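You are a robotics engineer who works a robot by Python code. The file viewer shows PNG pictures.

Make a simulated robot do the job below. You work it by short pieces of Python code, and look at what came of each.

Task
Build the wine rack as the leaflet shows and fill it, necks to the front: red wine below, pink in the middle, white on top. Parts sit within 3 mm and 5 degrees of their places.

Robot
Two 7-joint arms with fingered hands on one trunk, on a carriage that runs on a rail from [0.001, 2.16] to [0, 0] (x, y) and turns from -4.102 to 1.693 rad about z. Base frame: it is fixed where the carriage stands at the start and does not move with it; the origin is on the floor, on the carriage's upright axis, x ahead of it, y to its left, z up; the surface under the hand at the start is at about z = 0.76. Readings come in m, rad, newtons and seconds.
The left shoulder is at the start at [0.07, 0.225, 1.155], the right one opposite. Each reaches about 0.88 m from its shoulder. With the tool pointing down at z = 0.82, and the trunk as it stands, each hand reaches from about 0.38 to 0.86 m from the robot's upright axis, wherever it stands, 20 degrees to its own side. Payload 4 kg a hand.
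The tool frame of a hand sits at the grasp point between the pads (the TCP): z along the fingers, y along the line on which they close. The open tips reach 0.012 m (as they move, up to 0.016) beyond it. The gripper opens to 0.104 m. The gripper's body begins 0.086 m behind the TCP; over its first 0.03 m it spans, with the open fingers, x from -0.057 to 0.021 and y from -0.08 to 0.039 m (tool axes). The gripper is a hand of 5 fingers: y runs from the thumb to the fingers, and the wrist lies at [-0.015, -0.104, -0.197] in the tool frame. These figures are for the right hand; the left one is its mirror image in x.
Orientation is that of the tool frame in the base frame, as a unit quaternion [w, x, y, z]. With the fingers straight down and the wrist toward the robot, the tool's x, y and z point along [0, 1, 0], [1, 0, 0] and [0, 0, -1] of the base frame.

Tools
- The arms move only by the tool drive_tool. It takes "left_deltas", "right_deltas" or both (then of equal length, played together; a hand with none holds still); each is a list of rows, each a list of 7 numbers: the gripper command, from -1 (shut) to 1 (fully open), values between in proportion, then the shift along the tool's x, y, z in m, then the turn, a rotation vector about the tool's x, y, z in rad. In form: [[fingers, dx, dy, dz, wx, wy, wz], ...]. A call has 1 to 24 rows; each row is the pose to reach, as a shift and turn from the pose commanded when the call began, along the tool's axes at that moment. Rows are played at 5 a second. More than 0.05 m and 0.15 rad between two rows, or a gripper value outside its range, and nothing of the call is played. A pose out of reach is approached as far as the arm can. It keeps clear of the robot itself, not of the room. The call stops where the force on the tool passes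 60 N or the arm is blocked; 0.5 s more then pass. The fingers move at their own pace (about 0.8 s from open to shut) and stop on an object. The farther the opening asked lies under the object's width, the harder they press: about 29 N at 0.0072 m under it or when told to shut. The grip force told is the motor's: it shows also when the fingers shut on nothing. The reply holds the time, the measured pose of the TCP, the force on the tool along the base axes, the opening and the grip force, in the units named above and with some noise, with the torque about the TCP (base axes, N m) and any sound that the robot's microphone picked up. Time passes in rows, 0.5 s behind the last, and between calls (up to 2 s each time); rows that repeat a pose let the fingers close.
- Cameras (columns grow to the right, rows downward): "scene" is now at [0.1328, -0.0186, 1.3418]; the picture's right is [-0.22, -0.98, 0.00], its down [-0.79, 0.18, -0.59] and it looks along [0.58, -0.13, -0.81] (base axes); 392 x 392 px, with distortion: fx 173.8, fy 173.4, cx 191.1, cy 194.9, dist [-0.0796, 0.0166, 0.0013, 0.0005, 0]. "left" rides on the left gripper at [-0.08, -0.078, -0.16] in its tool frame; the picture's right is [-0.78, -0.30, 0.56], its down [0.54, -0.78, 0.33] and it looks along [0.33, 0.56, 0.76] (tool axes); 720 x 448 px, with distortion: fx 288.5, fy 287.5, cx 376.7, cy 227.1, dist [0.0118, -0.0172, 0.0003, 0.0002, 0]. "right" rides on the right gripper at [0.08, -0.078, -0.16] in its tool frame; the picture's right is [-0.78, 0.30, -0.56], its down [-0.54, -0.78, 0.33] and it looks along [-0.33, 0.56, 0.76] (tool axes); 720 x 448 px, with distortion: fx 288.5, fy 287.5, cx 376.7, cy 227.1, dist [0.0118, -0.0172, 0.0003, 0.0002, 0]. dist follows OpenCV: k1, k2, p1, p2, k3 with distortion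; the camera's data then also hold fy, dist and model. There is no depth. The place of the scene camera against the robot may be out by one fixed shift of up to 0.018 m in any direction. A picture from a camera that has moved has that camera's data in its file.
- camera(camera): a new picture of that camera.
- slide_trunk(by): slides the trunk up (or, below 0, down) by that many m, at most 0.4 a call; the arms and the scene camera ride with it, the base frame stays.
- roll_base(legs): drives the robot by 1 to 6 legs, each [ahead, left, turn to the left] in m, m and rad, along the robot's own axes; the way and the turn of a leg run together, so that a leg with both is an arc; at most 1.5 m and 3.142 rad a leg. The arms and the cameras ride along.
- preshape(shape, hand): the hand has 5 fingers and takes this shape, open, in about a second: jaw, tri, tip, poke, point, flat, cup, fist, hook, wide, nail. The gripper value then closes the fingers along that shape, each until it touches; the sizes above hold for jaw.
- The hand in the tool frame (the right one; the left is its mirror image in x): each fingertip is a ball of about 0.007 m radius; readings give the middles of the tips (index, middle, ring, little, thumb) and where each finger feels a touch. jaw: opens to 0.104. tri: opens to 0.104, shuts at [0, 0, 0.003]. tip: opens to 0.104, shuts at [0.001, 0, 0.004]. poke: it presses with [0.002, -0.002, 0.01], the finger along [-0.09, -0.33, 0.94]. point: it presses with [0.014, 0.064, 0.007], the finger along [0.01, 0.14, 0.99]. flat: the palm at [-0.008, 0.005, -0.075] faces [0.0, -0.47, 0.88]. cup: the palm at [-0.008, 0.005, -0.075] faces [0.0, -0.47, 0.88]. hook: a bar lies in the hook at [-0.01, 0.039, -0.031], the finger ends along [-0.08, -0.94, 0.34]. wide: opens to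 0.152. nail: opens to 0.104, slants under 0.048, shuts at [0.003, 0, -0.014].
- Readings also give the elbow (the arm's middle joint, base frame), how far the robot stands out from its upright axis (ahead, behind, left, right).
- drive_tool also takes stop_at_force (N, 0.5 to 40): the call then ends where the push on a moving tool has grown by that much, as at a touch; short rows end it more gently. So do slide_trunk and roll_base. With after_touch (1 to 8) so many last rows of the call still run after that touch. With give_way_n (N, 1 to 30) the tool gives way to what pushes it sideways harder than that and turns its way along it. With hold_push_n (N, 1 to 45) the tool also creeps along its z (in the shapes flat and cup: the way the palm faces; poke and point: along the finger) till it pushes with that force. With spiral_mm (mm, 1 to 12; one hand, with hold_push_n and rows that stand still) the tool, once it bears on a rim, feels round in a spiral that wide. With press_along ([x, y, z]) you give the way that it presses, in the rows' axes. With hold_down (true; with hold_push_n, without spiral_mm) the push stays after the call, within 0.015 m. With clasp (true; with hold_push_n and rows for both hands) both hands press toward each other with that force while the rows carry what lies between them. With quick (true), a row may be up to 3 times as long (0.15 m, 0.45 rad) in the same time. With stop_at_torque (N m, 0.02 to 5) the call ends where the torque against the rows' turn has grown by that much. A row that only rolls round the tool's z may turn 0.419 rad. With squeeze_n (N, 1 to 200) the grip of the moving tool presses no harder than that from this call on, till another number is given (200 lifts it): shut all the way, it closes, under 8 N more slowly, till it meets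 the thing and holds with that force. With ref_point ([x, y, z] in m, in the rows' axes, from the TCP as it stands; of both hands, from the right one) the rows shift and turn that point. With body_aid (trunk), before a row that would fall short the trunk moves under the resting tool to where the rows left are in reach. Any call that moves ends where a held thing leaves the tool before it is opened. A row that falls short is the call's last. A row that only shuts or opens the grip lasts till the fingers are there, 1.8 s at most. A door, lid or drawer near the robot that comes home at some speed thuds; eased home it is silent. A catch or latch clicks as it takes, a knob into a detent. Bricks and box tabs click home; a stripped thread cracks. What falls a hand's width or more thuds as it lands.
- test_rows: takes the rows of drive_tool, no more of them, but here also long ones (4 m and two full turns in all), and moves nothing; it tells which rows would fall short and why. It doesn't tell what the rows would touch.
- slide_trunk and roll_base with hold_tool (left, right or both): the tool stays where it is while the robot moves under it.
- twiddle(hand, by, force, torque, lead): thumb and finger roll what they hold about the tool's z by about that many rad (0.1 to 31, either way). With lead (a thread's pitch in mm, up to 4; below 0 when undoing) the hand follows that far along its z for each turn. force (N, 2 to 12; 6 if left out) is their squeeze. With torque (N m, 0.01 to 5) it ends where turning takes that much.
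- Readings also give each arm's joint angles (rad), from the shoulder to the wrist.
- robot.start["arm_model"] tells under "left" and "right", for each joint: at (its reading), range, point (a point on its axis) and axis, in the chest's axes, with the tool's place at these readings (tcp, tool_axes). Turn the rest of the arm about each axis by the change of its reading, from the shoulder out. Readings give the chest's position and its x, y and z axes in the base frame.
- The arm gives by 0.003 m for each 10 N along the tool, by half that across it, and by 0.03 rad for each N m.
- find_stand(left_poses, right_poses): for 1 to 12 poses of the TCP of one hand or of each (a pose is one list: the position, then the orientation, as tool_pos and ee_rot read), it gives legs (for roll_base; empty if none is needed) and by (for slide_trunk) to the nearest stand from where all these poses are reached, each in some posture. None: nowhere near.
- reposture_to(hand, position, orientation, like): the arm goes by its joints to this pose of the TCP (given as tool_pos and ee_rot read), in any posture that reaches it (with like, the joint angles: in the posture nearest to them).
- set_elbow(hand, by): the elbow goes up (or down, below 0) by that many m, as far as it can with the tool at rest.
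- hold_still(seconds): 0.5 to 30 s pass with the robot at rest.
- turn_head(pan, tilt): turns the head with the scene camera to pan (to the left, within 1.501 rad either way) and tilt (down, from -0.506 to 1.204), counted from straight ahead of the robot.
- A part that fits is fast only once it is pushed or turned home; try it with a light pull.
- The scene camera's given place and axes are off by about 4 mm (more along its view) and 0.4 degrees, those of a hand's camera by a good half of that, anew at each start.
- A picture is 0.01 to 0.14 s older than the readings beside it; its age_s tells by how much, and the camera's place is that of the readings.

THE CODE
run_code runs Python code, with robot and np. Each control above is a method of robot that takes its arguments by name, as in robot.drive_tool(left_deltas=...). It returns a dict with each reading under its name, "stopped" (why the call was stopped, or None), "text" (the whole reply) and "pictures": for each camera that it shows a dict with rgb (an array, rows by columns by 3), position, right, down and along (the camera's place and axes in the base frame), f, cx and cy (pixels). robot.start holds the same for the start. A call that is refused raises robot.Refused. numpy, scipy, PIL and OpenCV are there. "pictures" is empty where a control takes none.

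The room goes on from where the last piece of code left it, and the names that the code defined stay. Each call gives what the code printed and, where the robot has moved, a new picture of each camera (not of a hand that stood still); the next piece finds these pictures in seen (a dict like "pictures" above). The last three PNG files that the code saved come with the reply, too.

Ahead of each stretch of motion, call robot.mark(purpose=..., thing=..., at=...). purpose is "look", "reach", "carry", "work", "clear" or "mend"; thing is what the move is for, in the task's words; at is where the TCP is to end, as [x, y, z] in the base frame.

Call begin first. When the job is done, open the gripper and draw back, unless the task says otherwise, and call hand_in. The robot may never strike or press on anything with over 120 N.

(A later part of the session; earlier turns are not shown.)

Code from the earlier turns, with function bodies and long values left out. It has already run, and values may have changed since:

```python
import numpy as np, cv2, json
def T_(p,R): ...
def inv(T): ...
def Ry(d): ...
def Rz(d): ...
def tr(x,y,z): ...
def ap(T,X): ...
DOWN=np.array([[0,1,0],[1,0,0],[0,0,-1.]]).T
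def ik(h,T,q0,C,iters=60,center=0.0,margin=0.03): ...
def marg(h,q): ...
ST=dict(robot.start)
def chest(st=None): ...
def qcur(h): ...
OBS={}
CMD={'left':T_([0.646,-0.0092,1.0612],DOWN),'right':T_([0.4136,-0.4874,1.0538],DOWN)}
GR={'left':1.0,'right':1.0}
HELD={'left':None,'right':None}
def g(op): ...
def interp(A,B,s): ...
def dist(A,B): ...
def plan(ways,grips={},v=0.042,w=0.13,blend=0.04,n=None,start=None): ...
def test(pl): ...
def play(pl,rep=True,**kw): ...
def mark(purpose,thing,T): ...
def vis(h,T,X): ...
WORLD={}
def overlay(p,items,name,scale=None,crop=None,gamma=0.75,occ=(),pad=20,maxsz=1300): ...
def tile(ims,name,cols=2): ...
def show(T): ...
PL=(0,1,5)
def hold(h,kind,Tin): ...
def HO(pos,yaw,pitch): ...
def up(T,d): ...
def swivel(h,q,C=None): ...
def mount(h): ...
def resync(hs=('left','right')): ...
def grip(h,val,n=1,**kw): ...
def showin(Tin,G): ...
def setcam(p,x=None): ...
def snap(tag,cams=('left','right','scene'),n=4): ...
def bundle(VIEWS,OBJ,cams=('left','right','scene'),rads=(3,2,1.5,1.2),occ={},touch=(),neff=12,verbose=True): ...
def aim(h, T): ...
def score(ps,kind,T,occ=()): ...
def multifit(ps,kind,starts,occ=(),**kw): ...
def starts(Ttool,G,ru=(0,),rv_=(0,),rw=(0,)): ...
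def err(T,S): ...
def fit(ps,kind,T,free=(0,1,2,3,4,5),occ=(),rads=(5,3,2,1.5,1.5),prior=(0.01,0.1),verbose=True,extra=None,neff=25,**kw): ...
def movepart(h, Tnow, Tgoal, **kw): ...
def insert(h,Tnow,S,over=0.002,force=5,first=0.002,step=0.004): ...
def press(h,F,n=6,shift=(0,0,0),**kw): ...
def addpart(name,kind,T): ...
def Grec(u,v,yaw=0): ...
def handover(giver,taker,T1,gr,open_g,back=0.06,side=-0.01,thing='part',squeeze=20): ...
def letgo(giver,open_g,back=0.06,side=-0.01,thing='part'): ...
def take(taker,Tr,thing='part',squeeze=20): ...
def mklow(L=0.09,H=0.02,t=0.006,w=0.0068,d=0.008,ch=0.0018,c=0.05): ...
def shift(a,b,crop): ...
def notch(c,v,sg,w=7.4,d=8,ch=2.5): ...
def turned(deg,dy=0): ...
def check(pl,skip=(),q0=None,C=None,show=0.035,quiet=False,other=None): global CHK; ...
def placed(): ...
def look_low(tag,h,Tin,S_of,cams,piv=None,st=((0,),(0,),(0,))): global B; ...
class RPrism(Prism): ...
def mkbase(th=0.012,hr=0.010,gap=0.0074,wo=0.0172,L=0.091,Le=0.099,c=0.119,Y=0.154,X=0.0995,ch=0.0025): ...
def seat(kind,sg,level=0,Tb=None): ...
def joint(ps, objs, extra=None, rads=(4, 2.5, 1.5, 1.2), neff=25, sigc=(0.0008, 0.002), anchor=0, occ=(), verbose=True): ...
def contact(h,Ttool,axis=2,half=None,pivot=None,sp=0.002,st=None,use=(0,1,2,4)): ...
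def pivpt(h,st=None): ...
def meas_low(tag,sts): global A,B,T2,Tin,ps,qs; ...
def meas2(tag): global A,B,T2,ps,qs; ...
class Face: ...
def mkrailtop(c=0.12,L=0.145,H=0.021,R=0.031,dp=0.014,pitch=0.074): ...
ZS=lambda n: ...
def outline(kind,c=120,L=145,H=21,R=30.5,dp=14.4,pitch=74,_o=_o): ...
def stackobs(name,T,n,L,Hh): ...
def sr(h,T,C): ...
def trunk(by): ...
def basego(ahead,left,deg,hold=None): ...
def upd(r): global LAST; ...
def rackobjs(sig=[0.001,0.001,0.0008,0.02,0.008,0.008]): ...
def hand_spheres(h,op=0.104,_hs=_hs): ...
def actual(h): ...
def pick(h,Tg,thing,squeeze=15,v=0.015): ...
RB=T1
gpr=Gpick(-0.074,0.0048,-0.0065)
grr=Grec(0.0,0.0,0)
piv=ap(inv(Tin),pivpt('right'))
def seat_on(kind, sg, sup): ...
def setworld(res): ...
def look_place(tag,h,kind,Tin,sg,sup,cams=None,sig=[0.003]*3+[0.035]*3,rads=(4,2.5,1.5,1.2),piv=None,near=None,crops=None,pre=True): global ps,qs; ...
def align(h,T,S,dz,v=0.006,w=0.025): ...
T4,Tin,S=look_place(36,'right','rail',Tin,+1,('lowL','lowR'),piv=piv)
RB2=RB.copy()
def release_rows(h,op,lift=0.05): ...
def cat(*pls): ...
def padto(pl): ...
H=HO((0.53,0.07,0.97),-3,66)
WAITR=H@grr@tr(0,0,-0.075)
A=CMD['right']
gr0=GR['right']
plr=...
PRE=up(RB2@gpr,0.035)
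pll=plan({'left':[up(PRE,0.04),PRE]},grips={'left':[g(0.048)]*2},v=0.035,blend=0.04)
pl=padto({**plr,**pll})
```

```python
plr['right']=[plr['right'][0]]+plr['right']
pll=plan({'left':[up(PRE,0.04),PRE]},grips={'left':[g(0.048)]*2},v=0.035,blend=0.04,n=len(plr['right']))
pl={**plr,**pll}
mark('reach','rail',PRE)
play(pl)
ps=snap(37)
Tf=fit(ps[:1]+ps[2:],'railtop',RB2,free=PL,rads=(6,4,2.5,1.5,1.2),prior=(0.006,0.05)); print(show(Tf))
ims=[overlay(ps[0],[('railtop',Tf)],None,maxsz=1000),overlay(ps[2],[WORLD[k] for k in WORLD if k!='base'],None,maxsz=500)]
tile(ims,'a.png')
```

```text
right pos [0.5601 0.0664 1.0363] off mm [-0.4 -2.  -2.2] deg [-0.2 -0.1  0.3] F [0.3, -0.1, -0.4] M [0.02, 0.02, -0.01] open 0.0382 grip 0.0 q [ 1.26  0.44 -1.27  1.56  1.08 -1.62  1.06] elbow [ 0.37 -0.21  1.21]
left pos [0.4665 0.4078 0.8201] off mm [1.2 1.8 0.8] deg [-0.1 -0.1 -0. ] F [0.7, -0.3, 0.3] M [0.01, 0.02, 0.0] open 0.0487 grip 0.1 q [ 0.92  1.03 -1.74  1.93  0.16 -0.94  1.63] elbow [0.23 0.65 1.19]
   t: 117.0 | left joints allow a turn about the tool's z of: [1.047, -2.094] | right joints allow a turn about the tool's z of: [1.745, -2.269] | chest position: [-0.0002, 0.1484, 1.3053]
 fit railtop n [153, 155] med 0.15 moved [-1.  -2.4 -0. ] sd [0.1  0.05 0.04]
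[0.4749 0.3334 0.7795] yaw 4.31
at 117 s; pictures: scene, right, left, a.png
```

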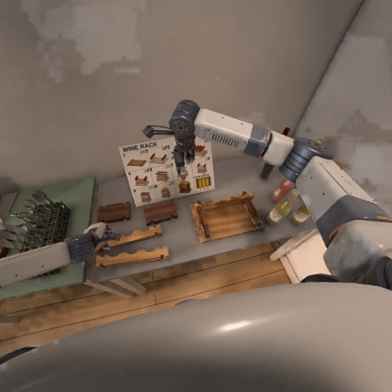

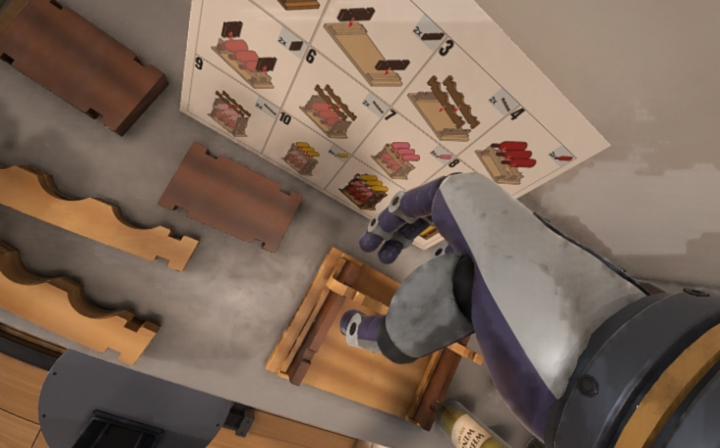

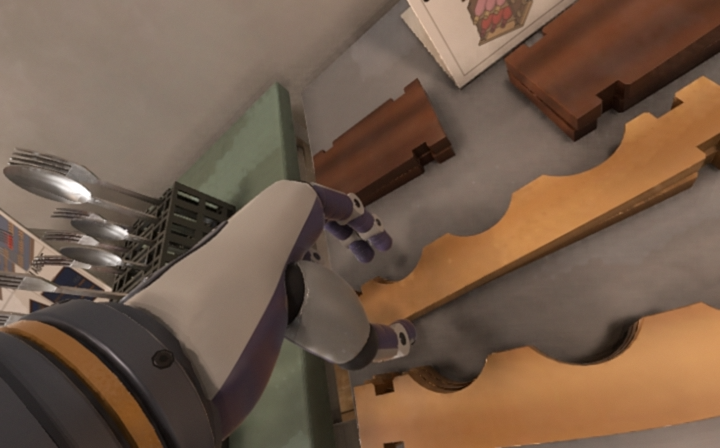

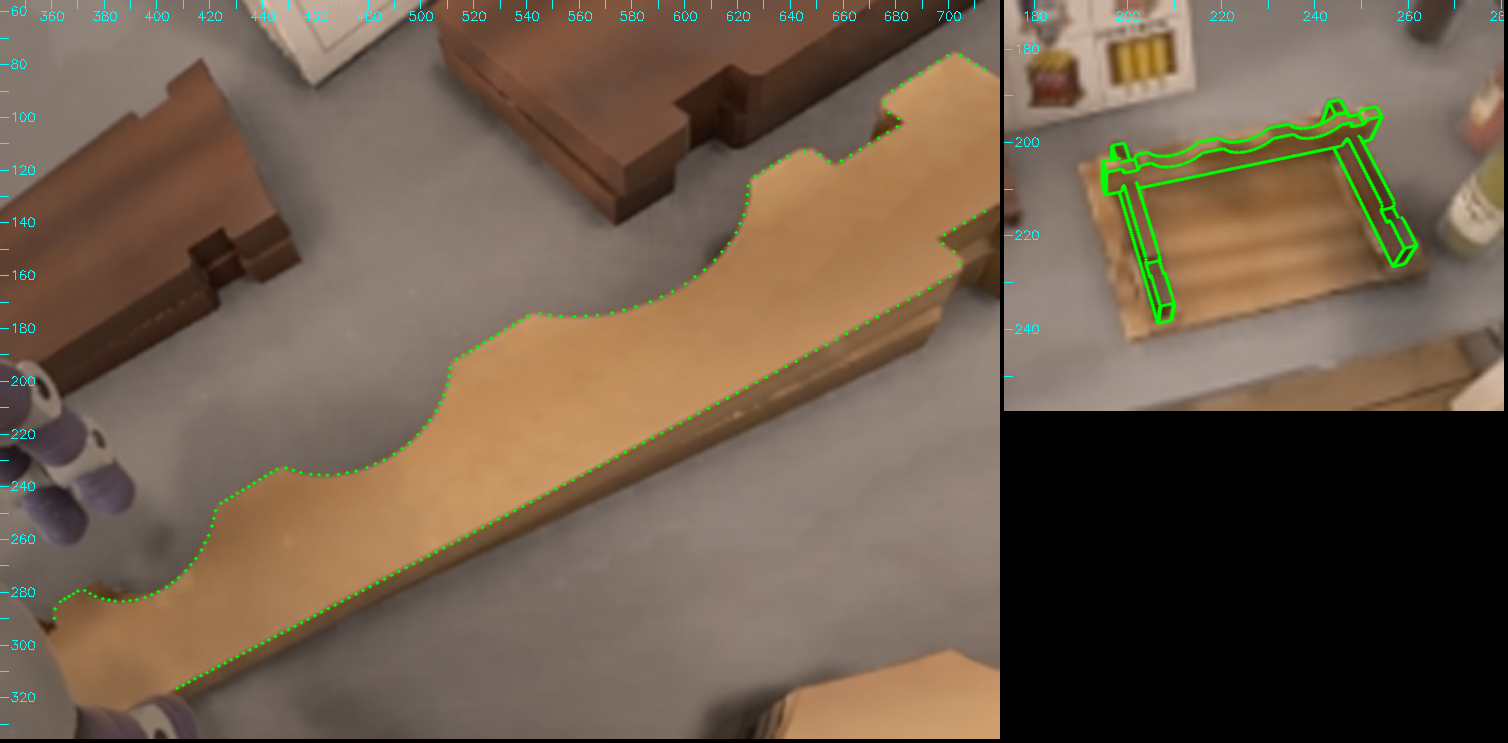

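```python
RB2=Tf
ok=pick('left',RB2@gpr,'rail',squeeze=20); print(ok)
```

```text
pick off [-1.6  2.2  1.8] None
left pos [0.4649 0.4059 0.7828] off mm [ 2.1 -0.9 -1.5] deg [-0.1 -0.1 -0. ] F [0.1, 0.2, 0.7] M [-0.01, -0.01, -0.01] open 0.0233 grip 9.9 q [ 0.87  0.97 -1.76  1.82  0.09 -0.89  1.69] elbow [0.23 0.64 1.17]
   t: 119.8 | left_mean force: [0.5, 0.08, 0.52] | left_touch: [[-0.0103, 0.0147, 0.004], [0.0111, 0.0139, 0.0057], -, -, [0.0004, -0.0142, 0.003]] | right_mean force: [-0.07, -0.12, -0.03] | left joints allow a turn about the tool's z of: [5.934, -2.269] | chest position: [-0.0005, 0.1481, 1.306]
[[-0.0074, 0.0189, 0.0034], [0.0072, 0.0174, 0.0047], [0.0251, -0.0077, -0.0595], [0.0358, -0.0087, -0.0651], [-0.0004, -0.0189, 0.0029]]
False
at 120 s; pictures: scene, left
```

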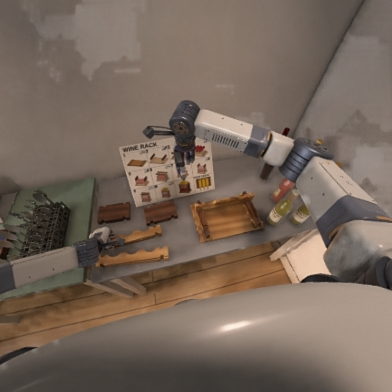

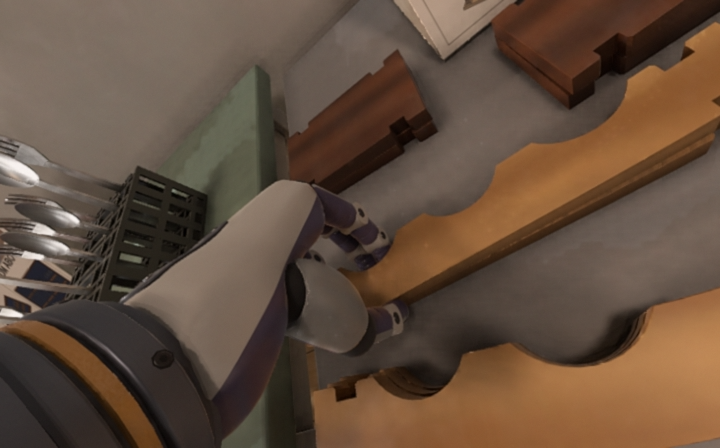

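```python
grip('left',-1,squeeze_n=20)
ps=snap(38,('left','scene'))
Tf=fit(ps[:1],'railtop',RB2,free=PL,rads=(5,3,2,1.5,1.2),prior=(0.006,0.05)); print(show(Tf))
TinL=inv(ps[0]['tool']['left'])@Tf; showin(TinL,gpr)
```

```text
left pos [0.4649 0.4057 0.7828] off mm [ 2.1 -1.1 -1.5] deg [-0.1 -0.1 -0. ] F [0.4, -0.2, 0.3] M [-0.02, -0.04, 0.0] open 0.0215 grip 14.1 q [ 0.87  0.97 -1.76  1.82  0.09 -0.89  1.69] elbow [0.23 0.64 1.17]
   t: 120.5 | left_mean force: [0.55, -0.03, -0.09] | left_touch: [[-0.0099, 0.0158, 0.004], [0.0104, 0.0131, 0.0035], -, -, [0.0005, -0.014, 0.003]] | right_mean force: [-0.05, -0.16, -0.09] | left joints allow a turn about the tool's z of: [5.934, -2.269] | chest position: [-0.0005, 0.148, 1.306]
 fit railtop n [134] med 0.33 moved [-1.4  1.  -0.1] sd [0.12 0.05 0.04]
[0.4757 0.335  0.7795] yaw 4.17
in hand: part moved (u,v,w) mm [-3.1 -1.2  1.5] deg [-0.1  0.1 -0.2]
at 121 s; pictures: scene
```

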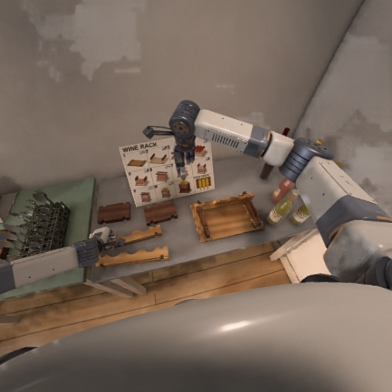

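```python
stackobs('RB',RB2,1,0.145,0.021)
hold('left','rail',TinL)
A=CMD['left']; HL=H@inv(TinL)
pl=plan({'left':[up(A,0.10),HL]},v=0.035,w=0.12,blend=0.05)
pl['left']=[(up(A,0.001),-1),(up(A,0.003),-1)]+[(T,gr) for T,gr in pl['left'] if dist(T,A)[0]>0.004]
check(pl,skip=('RB',)); 
if test(pl):
    mark('carry','rail',HL); play(pl)
    ps=snap(39)
    T1=multifit(ps[:2],'rail',starts(ps[0]['tool']['left'],inv(TinL),rv_=(-3,0,4,8,12)),extra=contact('left',ps[0]['tool']['left'],axis=1,half=0.0138),prior=(0.005,0.1))
    showin(inv(ps[0]['tool']['left'])@T1,inv(TinL))
    tile([overlay(p,[('rail',T1)],None,maxsz=750) for p in ps[:2]],'a.png')
```

```text
rows 16 self (0.045, 'held', 'finger0.0', 15)
  left margin 0.36 err 0.0000 0.000 q [ 0.62  0.36 -1.61  1.67 -1.21 -1.47  1.84] sw 60 elbow [0.26 0.47 1.04]
  near: [('l', 'table', 0.014, 'held', 0), ('l', 'RA', 0.016, 'thumb.1', 0), ('l', 'desk', 0.017, 'held', 2), ('l', 'TA', 0.019, 'held', 0)]
  test: every row is in reach
left pos [0.5291 0.1382 0.9667] off mm [ 0.5 -2.9  0.5] deg [-0.1  0.2 -0.5] F [-0.6, -0.4, -1.4] M [0.05, -0.02, -0.02] open 0.0194 grip 20.3 q [ 0.8   0.33 -1.84  1.68 -1.05 -1.63  1.92] elbow [0.31 0.46 1.07]
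   t: 124.2 | left_touch: [[-0.0097, 0.0142, 0.0041], [0.0087, 0.0132, 0.0037], -, -, [-0.0001, -0.0139, 0.0033]] | left joints allow a turn about the tool's z of: [3.491, -1.92] | chest position: [-0.0009, 0.1493, 1.304]
scores [np.float64(0.3), np.float64(0.27), np.float64(0.27), np.float64(0.17), np.float64(0.15)]
 fit rail n [85, 130] med 0.44 moved [ 0.4  0.  -0.  -0.1  0.1 -0.2] sd [0.12 0.08 0.08 0.24 0.06 0.06]
in hand: part moved (u,v,w) mm [ -0.2  -5.8 -11.7] deg [-3.3  7.8 -0.5]
at 124 s; pictures: scene, left, a.png
```

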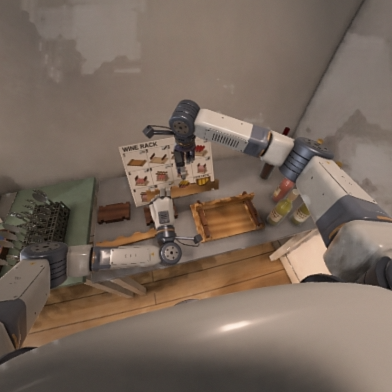

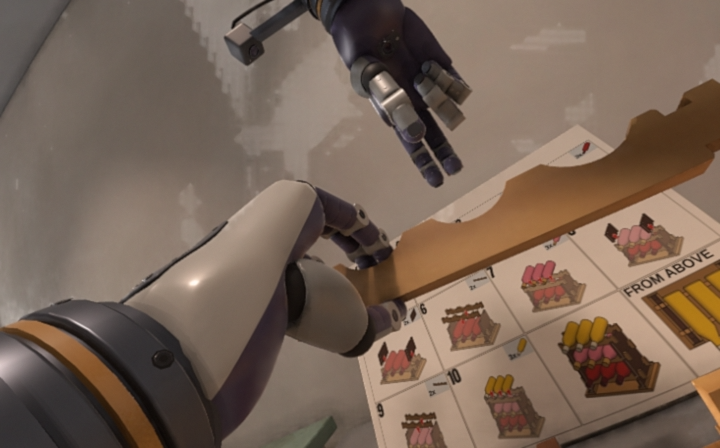

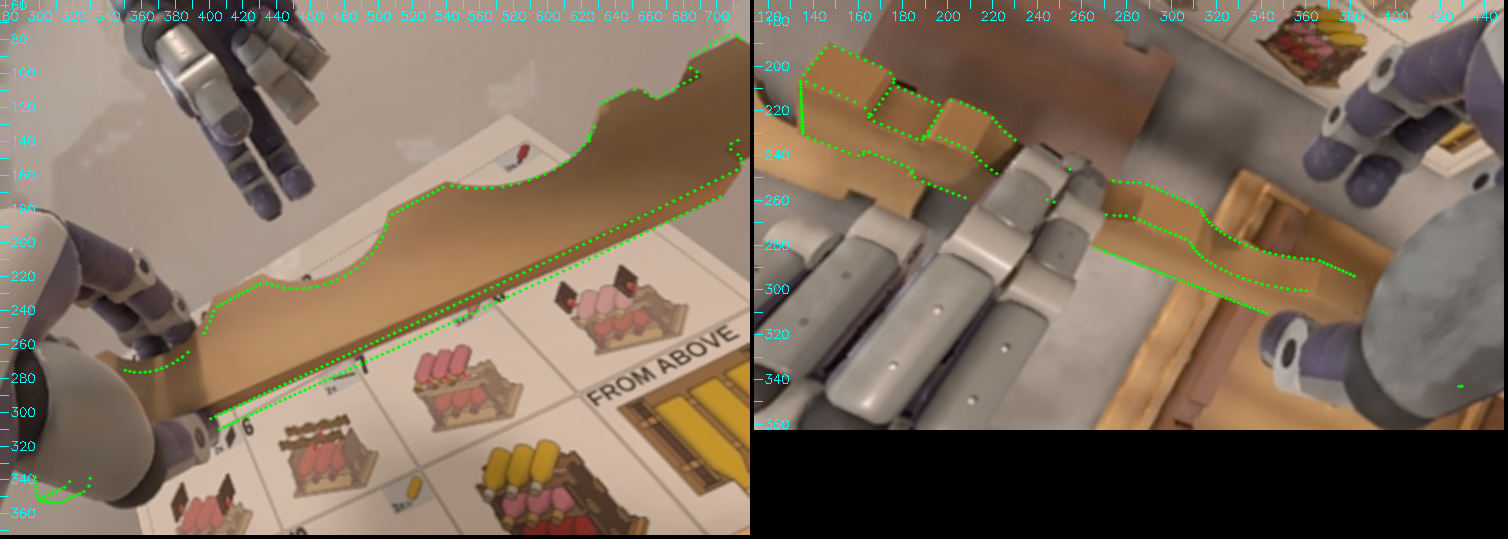

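```python
def railL(ps,TinL,rvs=(-3,0,4,8,12),rus=(-4,0,4)):
    A=ps[0]['tool']['left']; c=contact('left',A,axis=1,half=0.0138); ex=lambda T:c(T@tr(0,-0.0065,0))
    T1=multifit(ps[:2],'rail',starts(A,inv(TinL),ru=rus,rv_=rvs),extra=ex,prior=(0.005,0.1))
    showin(inv(A)@T1,inv(TinL)); tile([overlay(p,[('rail',T1)],None,maxsz=750) for p in ps[:2]],'a.png'); return T1
T1=railL(ps,TinL)
print(np.round(ap(inv(T1),ap(ps[0]['tool']['left'],np.array([t for t in ST['left_touch'] if t is not None])))*1e3,1))
```

```text
scores [np.float64(0.68), np.float64(0.68), np.float64(0.68), np.float64(0.68), np.float64(0.68), np.float64(0.35)]
 fit rail n [197, 143] med 0.22 moved [-0. -0.  0.  0. -0. -0.] sd [0.09 0.06 0.08 0.21 0.05 0.05]
in hand: part moved (u,v,w) mm [  0.2  -3.  -10.9] deg [-2.8  8.5 -2.2]
[[-62.7   9.    1.3]
 [-80.9   7.3  -1.2]
 [-71.1 -19.4  -0.7]]
at 124 s; pictures: a.png
```

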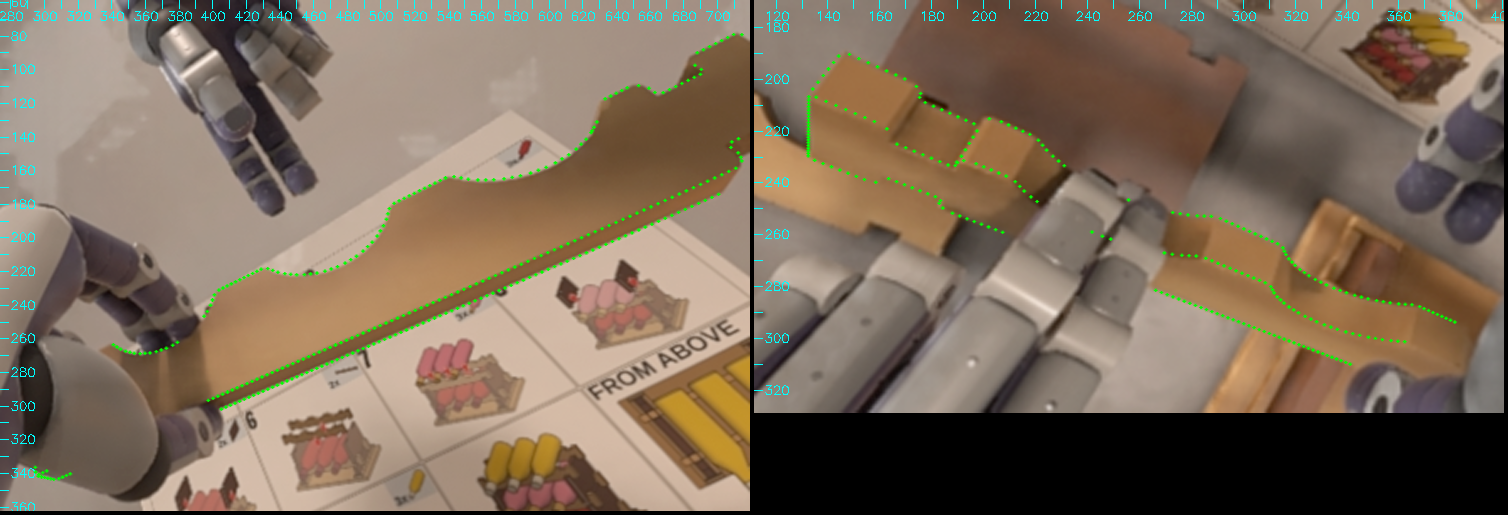

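```python
hold('left','rail',inv(ps[0]['tool']['left'])@T1)
ok=take('right',T1@grr,'rail',squeeze=14); print(ok)
if ok:
    letgo('left',0.05,side=0.012,thing='rail')
    ps=snap(40,('right','left','scene')); A=ps[0]['tool']['right']
    T2=multifit(ps[:2],'rail',starts(A,grr,ru=(-3,0,3),rv_=(-3,0,3),rw=(-3,0,3)),extra=contact('right',A),prior=(0.005,0.1))
    Tin=inv(A)@T2; showin(Tin,grr); hold('right','rail',Tin); piv=ap(inv(T2),ap(A,pivpt('right'))); print(piv)
    tile([overlay(p,[('rail',T2)],None,maxsz=750) for p in ps[:2]],'a.png')
```

```text
rows 6 self (0.011, 'held', 'thumb.0', 5)
  right margin 0.41 err 0.0000 0.000 q [ 1.15  0.51 -1.33  1.57  1.12 -1.41  0.95] sw 74 elbow [ 0.35 -0.23  1.18]
  near: []
  test: every row is in reach
taker off [ 1.3 -0.7  0.2]
right pos [0.5384 0.0673 0.9652] off mm [-0.1  1.7  1.9] deg [-0.2 -0.3 -0.2] F [0.7, 0.0, -0.3] M [-0.02, -0.01, -0.07] open 0.0052 grip 14.3 q [ 1.13  0.5  -1.29  1.57  1.09 -1.44  0.95] elbow [ 0.34 -0.23  1.18]
   t: 127.4 | left_mean force: [-0.25, 0.09, -1.0] | left_touch: [[-0.0104, 0.0136, 0.0043], [0.0089, 0.0139, 0.003], -, -, [-0.0001, -0.0141, 0.0027]] | right_mean force: [0.21, -0.11, 0.05] | right_touch: [[0.0104, 0.0055, 0.0052], [-0.0088, 0.0046, 0.0043], -, -, [0.0004, -0.0096, 0.0034]] | right joints allow a turn about the tool's z of: [1.92, -2.094] | chest position: [-0.0009, 0.1491, 1.3037]
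True
left pos [0.4757 0.1558 0.99  ] off mm [ 0.8  2.9 -0.8] deg [0.1 0.2 0. ] F [0.2, 0.6, -0.1] M [-0.03, -0.02, 0.02] open 0.0502 grip 0.1 q [ 0.76  0.41 -1.86  1.88 -1.13 -1.72  1.8 ] elbow [0.29 0.48 1.07]
   t: 129.9 | right_touch: [[0.0089, 0.006, 0.0048], [-0.0088, 0.0068, 0.0045], -, -, [-0.001, -0.0078, 0.0028]] | left joints allow a turn about the tool's z of: [3.142, -2.094] | chest position: [-0.0009, 0.1493, 1.3039]
scores [np.float64(0.61), np.float64(0.61), np.float64(0.61), np.float64(0.61), np.float64(0.61), np.float64(0.61)]
 fit rail n [182, 231] med 0.23 moved [ 0.  0.  0.  0.  0. -0.] sd [0.1  0.06 0.06 0.2  0.04 0.05]
in hand: part moved (u,v,w) mm [ 2.3 -2.   0.8] deg [-1.5  2.1  0.5]
[-0.0061 -0.0017  0.0002]
at 130 s; pictures: scene, right, left, a.png
```

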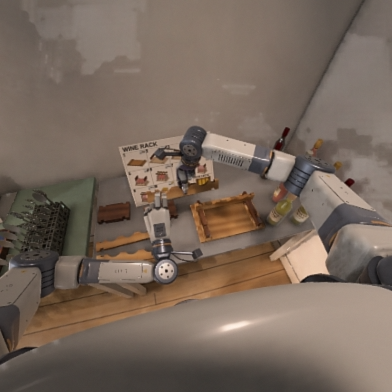

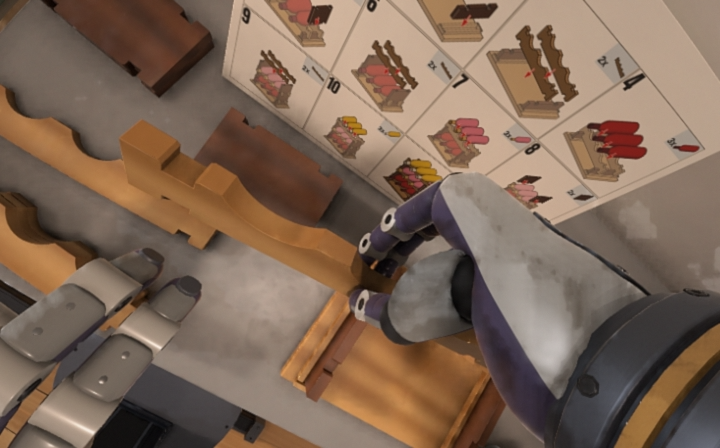

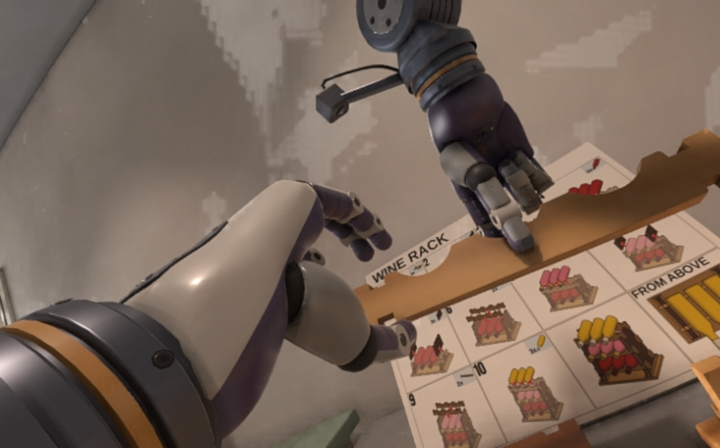

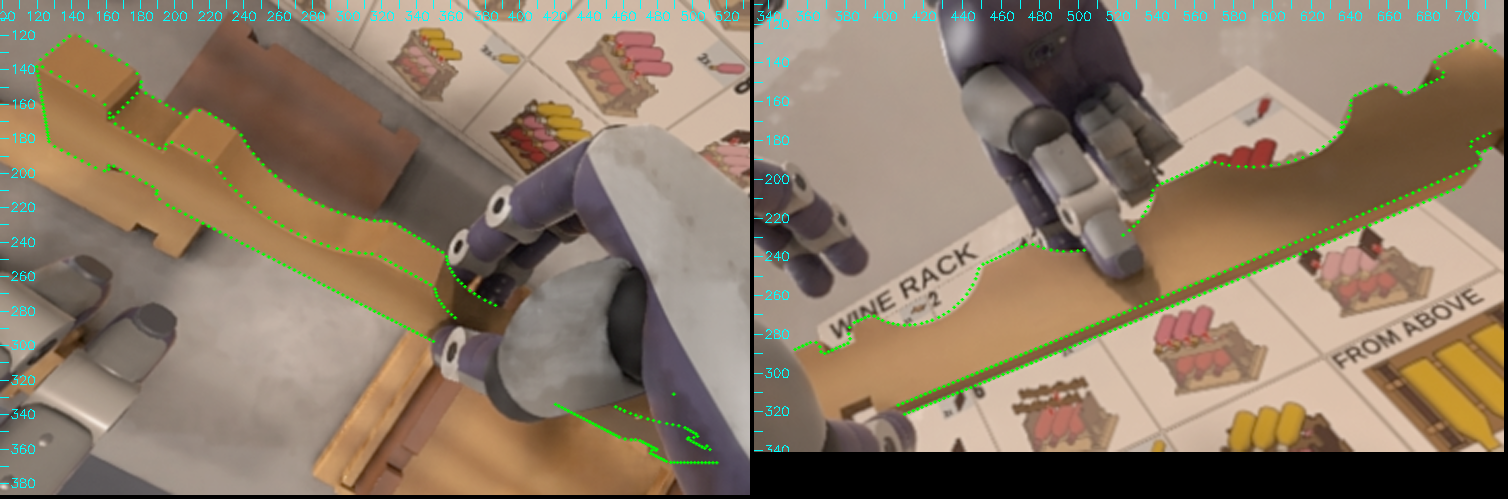

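```python
Sf=seat_on('rail',-1,('low',WORLD['lowL'][1],WORLD['lowR'][1])); print(np.round(Sf,4))
Bq=WORLD['base'][1]; c=Bq[:3,3]
X=np.array([[c[0]+dx,c[1]+dy,z] for dx in(-0.05,0.05) for dy in(-0.12,0.12) for z in(0.80,0.84)]+[[c[0]+dx,c[1]+dy,0.855] for dx in (-0.16,0.07) for dy in(-0.074,0.074)])
C=chest(); res=[]
for x in(0.36,0.42,0.48):
  for y in(0.14,0.20,0.26):
    for z in(0.92,0.98):
      for yaw in(-50,-65,-80):
        for pit in(0,20,40):
            T=T_([x,y,z],Rz(yaw)@Ry(-pit)@DOWN); d,uv=vis('left',T,X)
            if (d>3).sum()>=11:
                q,ep,er,_=ik('left',T,qcur('left'),C,iters=40,center=0.02)
                if ep<0.001 and er<0.01: res.append((int((d>3).sum()),round(float(marg('left',q).min()),2),x,y,z,yaw,pit,round(swivel('left',q)),round(dist(T,CMD['left'])[1],2)))
res.sort(key=lambda r:(-r[0],-r[1])); 
for r in res[:25]: print(r)
```

```text
[[ 0.0051  0.     -1.      0.4346]
 [-1.      0.     -0.0051 -0.126 ]
 [ 0.      1.      0.      0.8195]
 [ 0.      0.      0.      1.    ]]
(12, 0.79, 0.48, 0.26, 0.92, -80, 20, 90, np.float64(1.53))
(12, 0.78, 0.48, 0.2, 0.92, -80, 20, 95, np.float64(1.53))
(12, 0.68, 0.48, 0.26, 0.98, -80, 20, 98, np.float64(1.53))
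(12, 0.59, 0.42, 0.26, 0.92, -80, 20, 96, np.float64(1.53))
(12, 0.55, 0.48, 0.2, 0.98, -80, 20, 107, np.float64(1.53))
(12, 0.53, 0.42, 0.14, 0.92, -65, 40, 103, np.float64(1.16))
(12, 0.48, 0.42, 0.14, 0.92, -50, 40, 97, np.float64(0.93))
(12, 0.47, 0.42, 0.26, 0.92, -50, 40, 115, np.float64(0.93))
(12, 0.47, 0.42, 0.26, 0.98, -80, 20, 105, np.float64(1.53))
(12, 0.46, 0.42, 0.2, 0.92, -50, 40, 106, np.float64(0.93))
(12, 0.44, 0.36, 0.14, 0.92, -65, 40, 103, np.float64(1.16))
(12, 0.43, 0.48, 0.14, 0.98, -80, 20, 112, np.float64(1.53))
(12, 0.43, 0.48, 0.2, 0.92, -65, 20, 111, np.float64(1.32))
(12, 0.42, 0.42, 0.14, 0.98, -65, 40, 100, np.float64(1.16))
(12, 0.42, 0.48, 0.14, 0.92, -65, 20, 110, np.float64(1.32))
(12, 0.42, 0.48, 0.14, 0.98, -65, 40, 95, np.float64(1.16))
(12, 0.4, 0.42, 0.14, 0.98, -65, 0, 114, np.float64(1.53))
(12, 0.4, 0.42, 0.26, 0.92, -65, 20, 112, np.float64(1.32))
(12, 0.39, 0.42, 0.14, 0.92, -50, 20, 97, np.float64(1.13))
(12, 0.39, 0.48, 0.14, 0.98, -65, 20, 113, np.float64(1.32))
(12, 0.38, 0.36, 0.2, 0.92, -65, 40, 114, np.float64(1.16))
(12, 0.36, 0.36, 0.14, 0.92, -50, 40, 93, np.float64(0.93))
(12, 0.36, 0.42, 0.14, 0.98, -50, 0, 95, np.float64(1.38))
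(12, 0.36, 0.42, 0.14, 0.98, -65, 20, 109, np.float64(1.32))
(12, 0.36, 0.42, 0.2, 0.92, -65, 20, 112, np.float64(1.32))
at 130 s; pictures: none, as the robot has not moved
```

```python
VIEWL=T_([0.44,0.19,0.92],Rz(-52)@Ry(-35)@DOWN)
Tt=up(Sf,0.026)@inv(Tin)
resync()
pl=plan({'right':[up(Tt,0.07),Tt],'left':[tr(-0.01,0.03,0)@CMD['left'],VIEWL]},v=0.033,w=0.11,blend=0.05)
check(pl); 
if test(pl) and CHK['self_'][0]>0.02:
    mark('carry','rail',Tt); play(pl)
    T2,Tin,S=look_place(41,'right','rail',Tin,-1,('lowL','lowR'),piv=piv)
```

```text
rows 12 self (0.03, 'finger0.0', 'held', 2)
  right margin 0.33 err 0.0000 0.000 q [ 0.64  1.13 -1.4   2.06  0.15 -0.94  1.43] sw 94 elbow [ 0.16 -0.38  1.18]
  left margin 0.31 err 0.0000 0.000 q [ 0.94  0.92 -1.81  2.03 -0.94 -0.42  1.94] sw 96 elbow [0.25 0.63 1.17]
  near: [('r', 'lowL', 0.009, 'held', 11), ('r', 'lowR', 0.009, 'held', 11)]
  test: every row is in reach
right pos [ 0.4357 -0.1245  0.8474] off mm [ 0.3 -0.8 -0.2] deg [0.1 0.1 0.5] F [-0.5, -0.1, 0.0] M [0.03, -0.03, -0.03] open 0.0057 grip 14.2 q [ 0.64  1.13 -1.4   2.06  0.16 -0.93  1.42] elbow [ 0.16 -0.38  1.18]
left pos [0.4376 0.19   0.9203] off mm [-2.4  0.   0.3] deg [ 0.3 -0.1  0.1] F [0.1, -0.4, 0.9] M [0.02, 0.0, 0.01] open 0.0502 grip 0.1 q [ 1.19  0.86 -2.13  2.04 -1.02 -0.59  2.13] elbow [0.29 0.62 1.21]
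   t: 132.8 | right_touch: [[0.0091, 0.0063, 0.0052], [-0.0093, 0.0057, 0.0038], -, -, [-0.0003, -0.0083, 0.0029]] | left joints allow a turn about the tool's z of: [1.222, -2.618] | right joints allow a turn about the tool's z of: [1.92, -0.698] | chest position: [-0.0008, 0.1491, 1.3045]
pre [0.6  0.61 0.61]
r/base 254 0.36 | r/lowL 109 0.42 | r/lowR 64 0.34 | r/railB0 177 0.25 | r/part 185 0.31 | l/base 507 0.69 | l/lowL 109 0.19 | l/lowR 76 0.26 | l/railB0 217 0.34 | l/part 241 0.26 | s/base 557 0.33 | s/lowL 140 0.31 | s/lowR 26 0.26 | s/railB0 228 0.22 | s/part 123 0.14
 cams [[0.0, 0.0, 0.0], [-0.5, -0.2, -1.6], [-0.4, -0.2, -0.5]]
base [ 0.4874 -0.1243  0.76  ] yaw 90.12
part - seat: mm [-0.3 -1.3 25.7] deg [ 0.27 -0.26  0.8 ]
 ends [[-1.9, -1.2, 26.2], [1.4, -1.2, 25.1]]
 moved in hand [-0.2  0.8 -0.3] [ 0.4 -0.  -0.1]
at 133 s; pictures: scene, right, left, a.png
```

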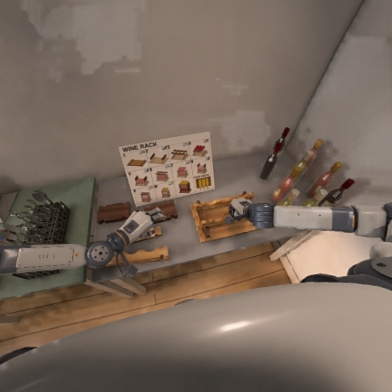

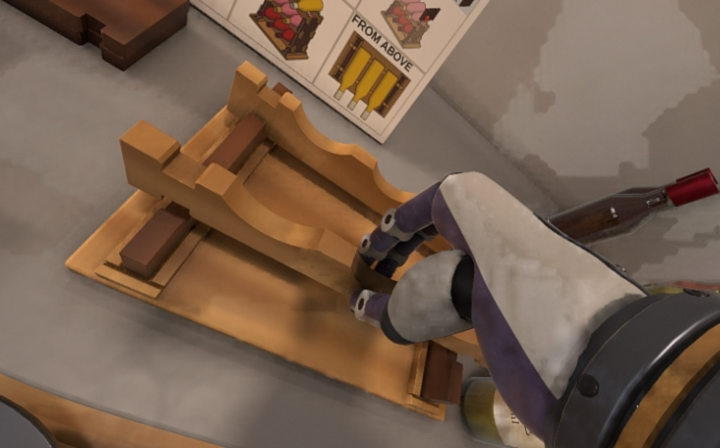

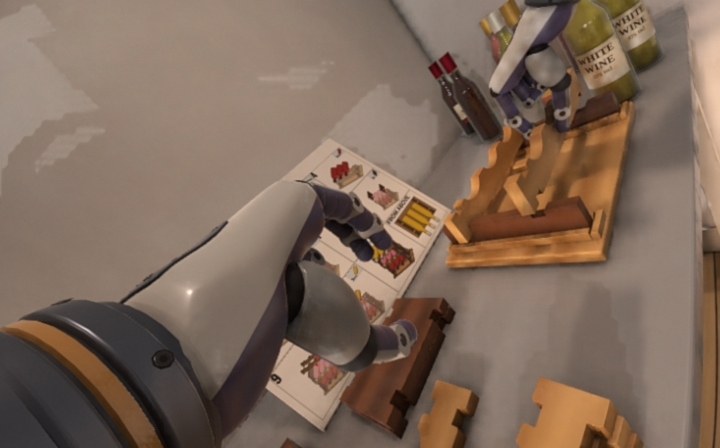

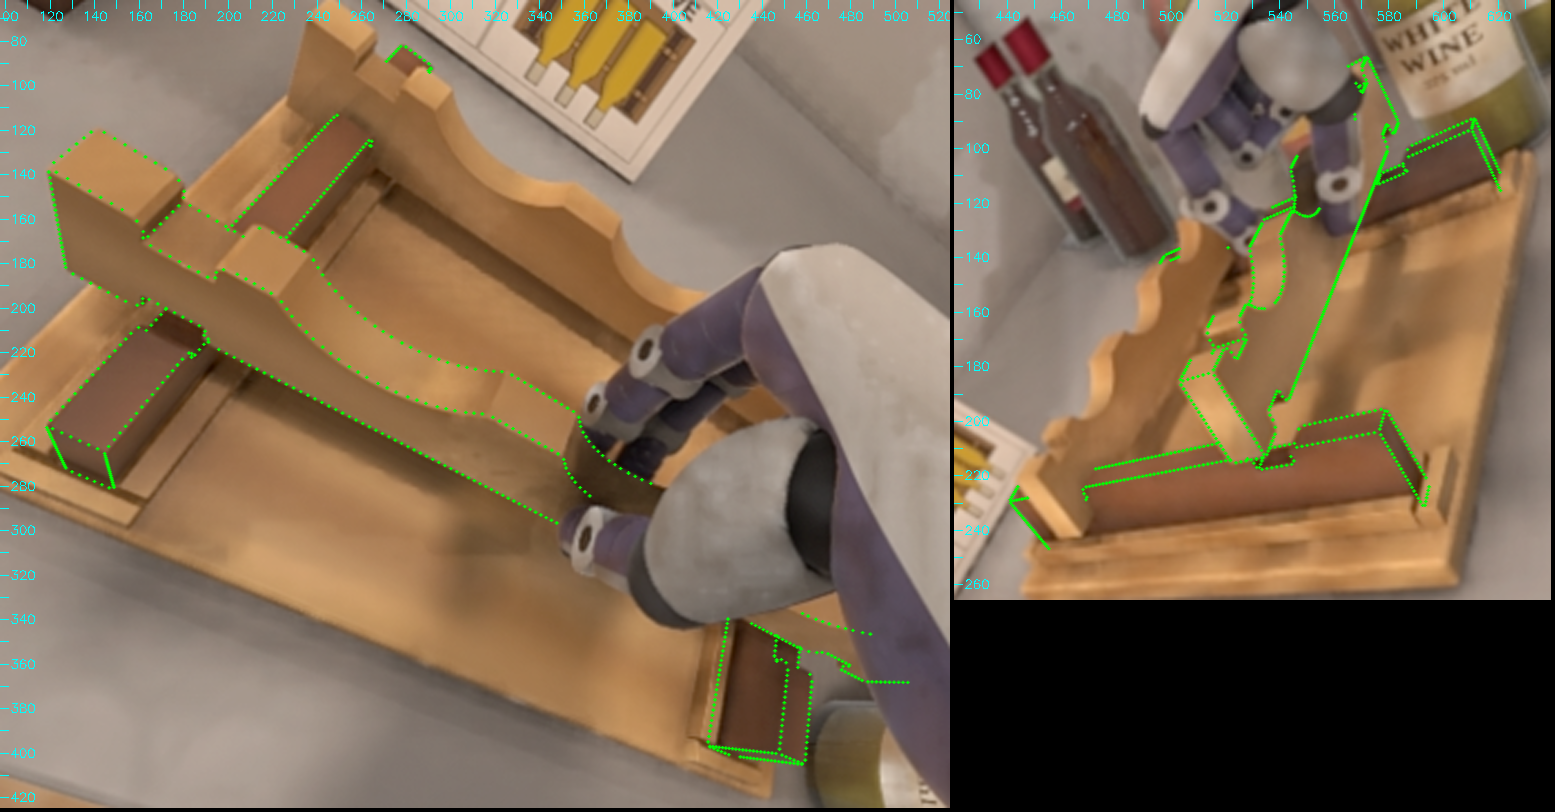

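```python
align('right',T2,S,0.012)
T2,Tin,S=look_place(42,'right','rail',Tin,-1,('lowL','lowR'),piv=piv)
```

```text
right pos [ 0.4368 -0.1237  0.8329] off mm [-0.3 -0.5 -0.8] deg [ 0.3 -0.2 -0.2] F [0.1, 0.4, -0.1] M [0.01, 0.01, -0.03] open 0.0057 grip 13.9 q [ 0.62  1.1  -1.4   2.02  0.12 -0.93  1.45] elbow [ 0.16 -0.38  1.17]
   t: 134.3 | right_touch: [[0.0088, 0.0057, 0.0059], [-0.0095, 0.0056, 0.0037], -, -, [-0.0012, -0.0078, 0.003]] | right joints allow a turn about the tool's z of: [1.92, -0.873] | chest position: [-0.0009, 0.1491, 1.3045]
pre [0.6  0.59 0.59]
r/base 302 0.23 | r/lowL 141 0.31 | r/lowR 49 0.39 | r/railB0 173 0.25 | r/part 182 0.25 | l/base 512 0.68 | l/lowL 108 0.19 | l/lowR 71 0.20 | l/railB0 210 0.27 | l/part 235 0.29 | s/base 560 0.35 | s/lowL 133 0.27 | s/lowR 31 0.29 | s/railB0 250 0.23 | s/part 105 0.24
 cams [[0.0, 0.0, 0.0], [-0.5, 0.0, -2.5], [-0.1, 0.5, -0.4]]
base [ 0.4864 -0.1243  0.76  ] yaw 89.97
part - seat: mm [ 0.9 -0.3 10.1] deg [ 0.22  0.1  -0.13]
 ends [[1.1, -0.2, 10.6], [0.6, -0.2, 9.6]]
 moved in hand [-0.3 -0.6  0.4] [-0.3 -0.   0.1]
at 134 s; pictures: scene, right, a.png
```

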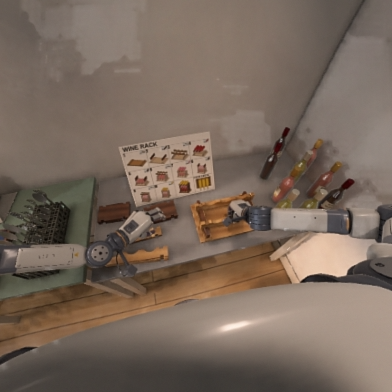

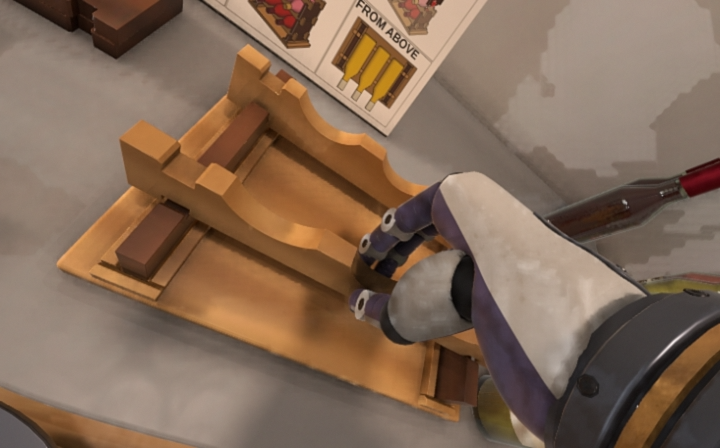

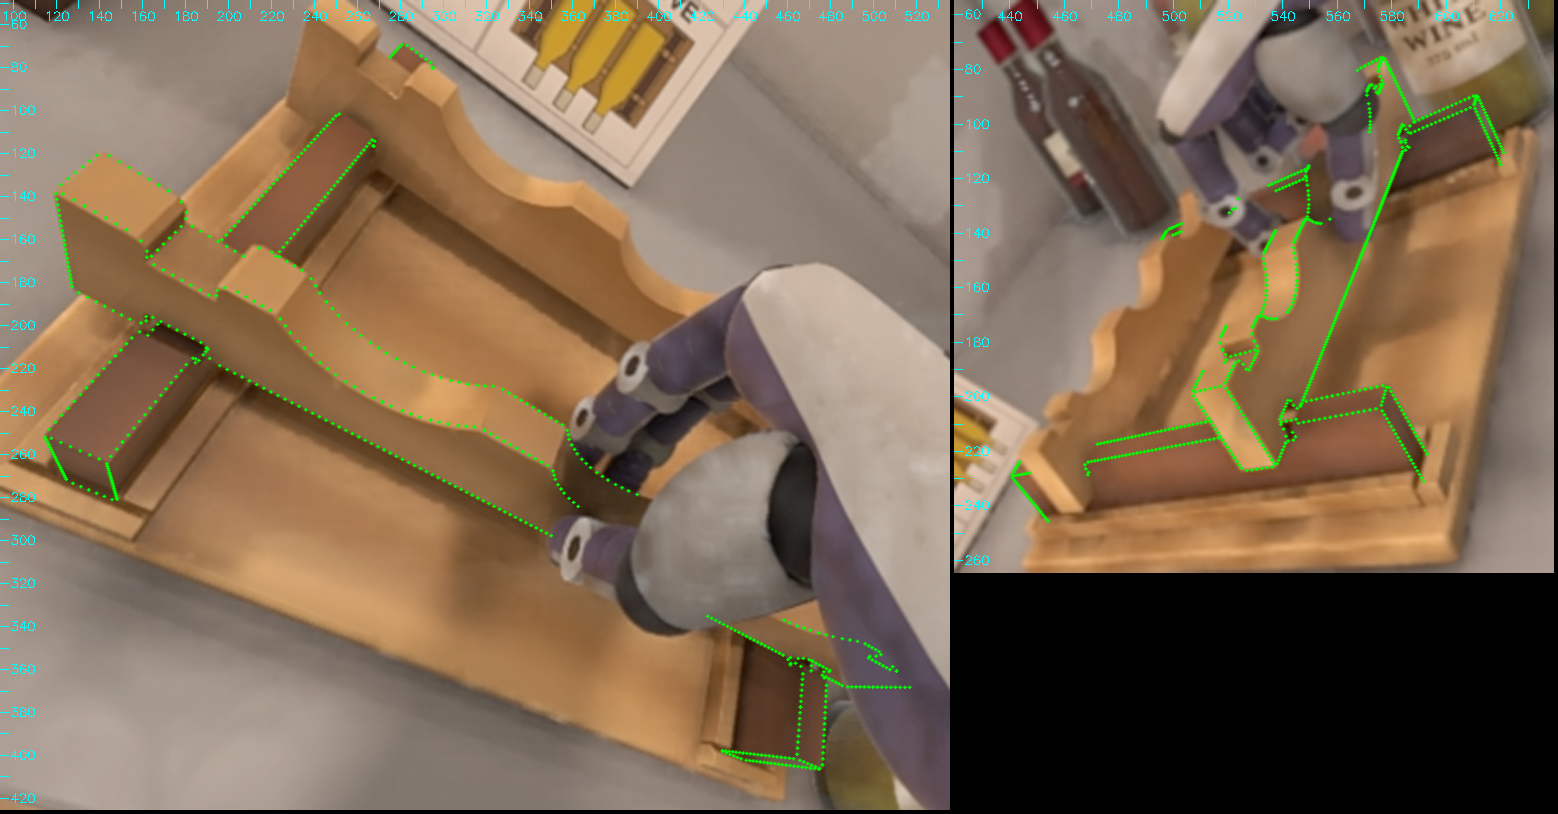

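```python
T3=insert('right',T2,S,over=0.003,force=8,first=0.001,step=0.002)
if T3[2,3]-S[2,3]<0.003:
    mark('work','rail',actual('right')); press('right',6)
T4,Tin,S=look_place(43,'right','rail',Tin,-1,('lowL','lowR'),piv=piv)
```

```text
stopped: None | went down mm 10.8 of 10.1
right pos [ 0.4357 -0.1217  0.822 ] off mm [-0.5  1.3  3.3] deg [-0.3  0.1 -0.1] F [1.5, -1.9, 3.4] M [0.05, 0.0, 0.0] open 0.0058 grip 14.2 q [ 0.6   1.08 -1.4   2.    0.1  -0.93  1.46] elbow [ 0.17 -0.37  1.16]
   t: 136.2 | right_touch: [[0.0096, 0.0068, 0.0055], [-0.0087, 0.0058, 0.0028], -, -, [0.0002, -0.0083, 0.0037]] | right joints allow a turn about the tool's z of: [2.094, -0.873] | chest position: [-0.0003, 0.1485, 1.3041]
stopped: None | moved mm [ 0.   0.1 -0.3]
right pos [ 0.4357 -0.1216  0.8217] off mm [ 0.1 -0.   0.9] deg [-0.   0.1  0. ] F [1.2, -1.9, 6.9] M [0.01, 0.01, 0.0] open 0.0058 grip 14.0 q [ 0.6   1.08 -1.4   1.99  0.09 -0.93  1.46] elbow [ 0.17 -0.37  1.16]
   t: 137.6 | left_mean force: [0.07, -0.16, 0.22] | right_mean force: [0.91, -1.46, 5.37] | right_touch: [[0.0095, 0.0059, 0.0042], [-0.0093, 0.0061, 0.0035], -, -, [0.0002, -0.0086, 0.0034]] | right joints allow a turn about the tool's z of: [2.094, -0.873] | chest position: [-0.0006, 0.1486, 1.304]
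pre [0.56 0.57 0.57]
r/base 321 0.32 | r/lowL 104 0.38 | r/lowR 48 0.43 | r/railB0 170 0.25 | r/part 171 0.30 | l/base 503 0.67 | l/lowL 98 0.17 | l/lowR 71 0.23 | l/railB0 207 0.25 | l/part 211 0.26 | s/base 559 0.36 | s/lowL 138 0.38 | s/lowR 39 0.29 | s/railB0 250 0.26 | s/part 95 0.24
 cams [[0.0, 0.0, 0.0], [0.0, -0.1, -2.4], [-0.1, 0.5, -0.2]]
base [ 0.4863 -0.1241  0.76  ] yaw 89.98
part - seat: mm [-0.5  0.1 -0. ] deg [-0.08  0.46 -0.03]
 ends [[-0.6, 0.1, -0.2], [-0.7, 0.1, 0.1]]
 moved in hand [0.4 0.7 0.2] [-0.4  0.1 -0.2]
at 138 s; pictures: scene, right, a.png
```

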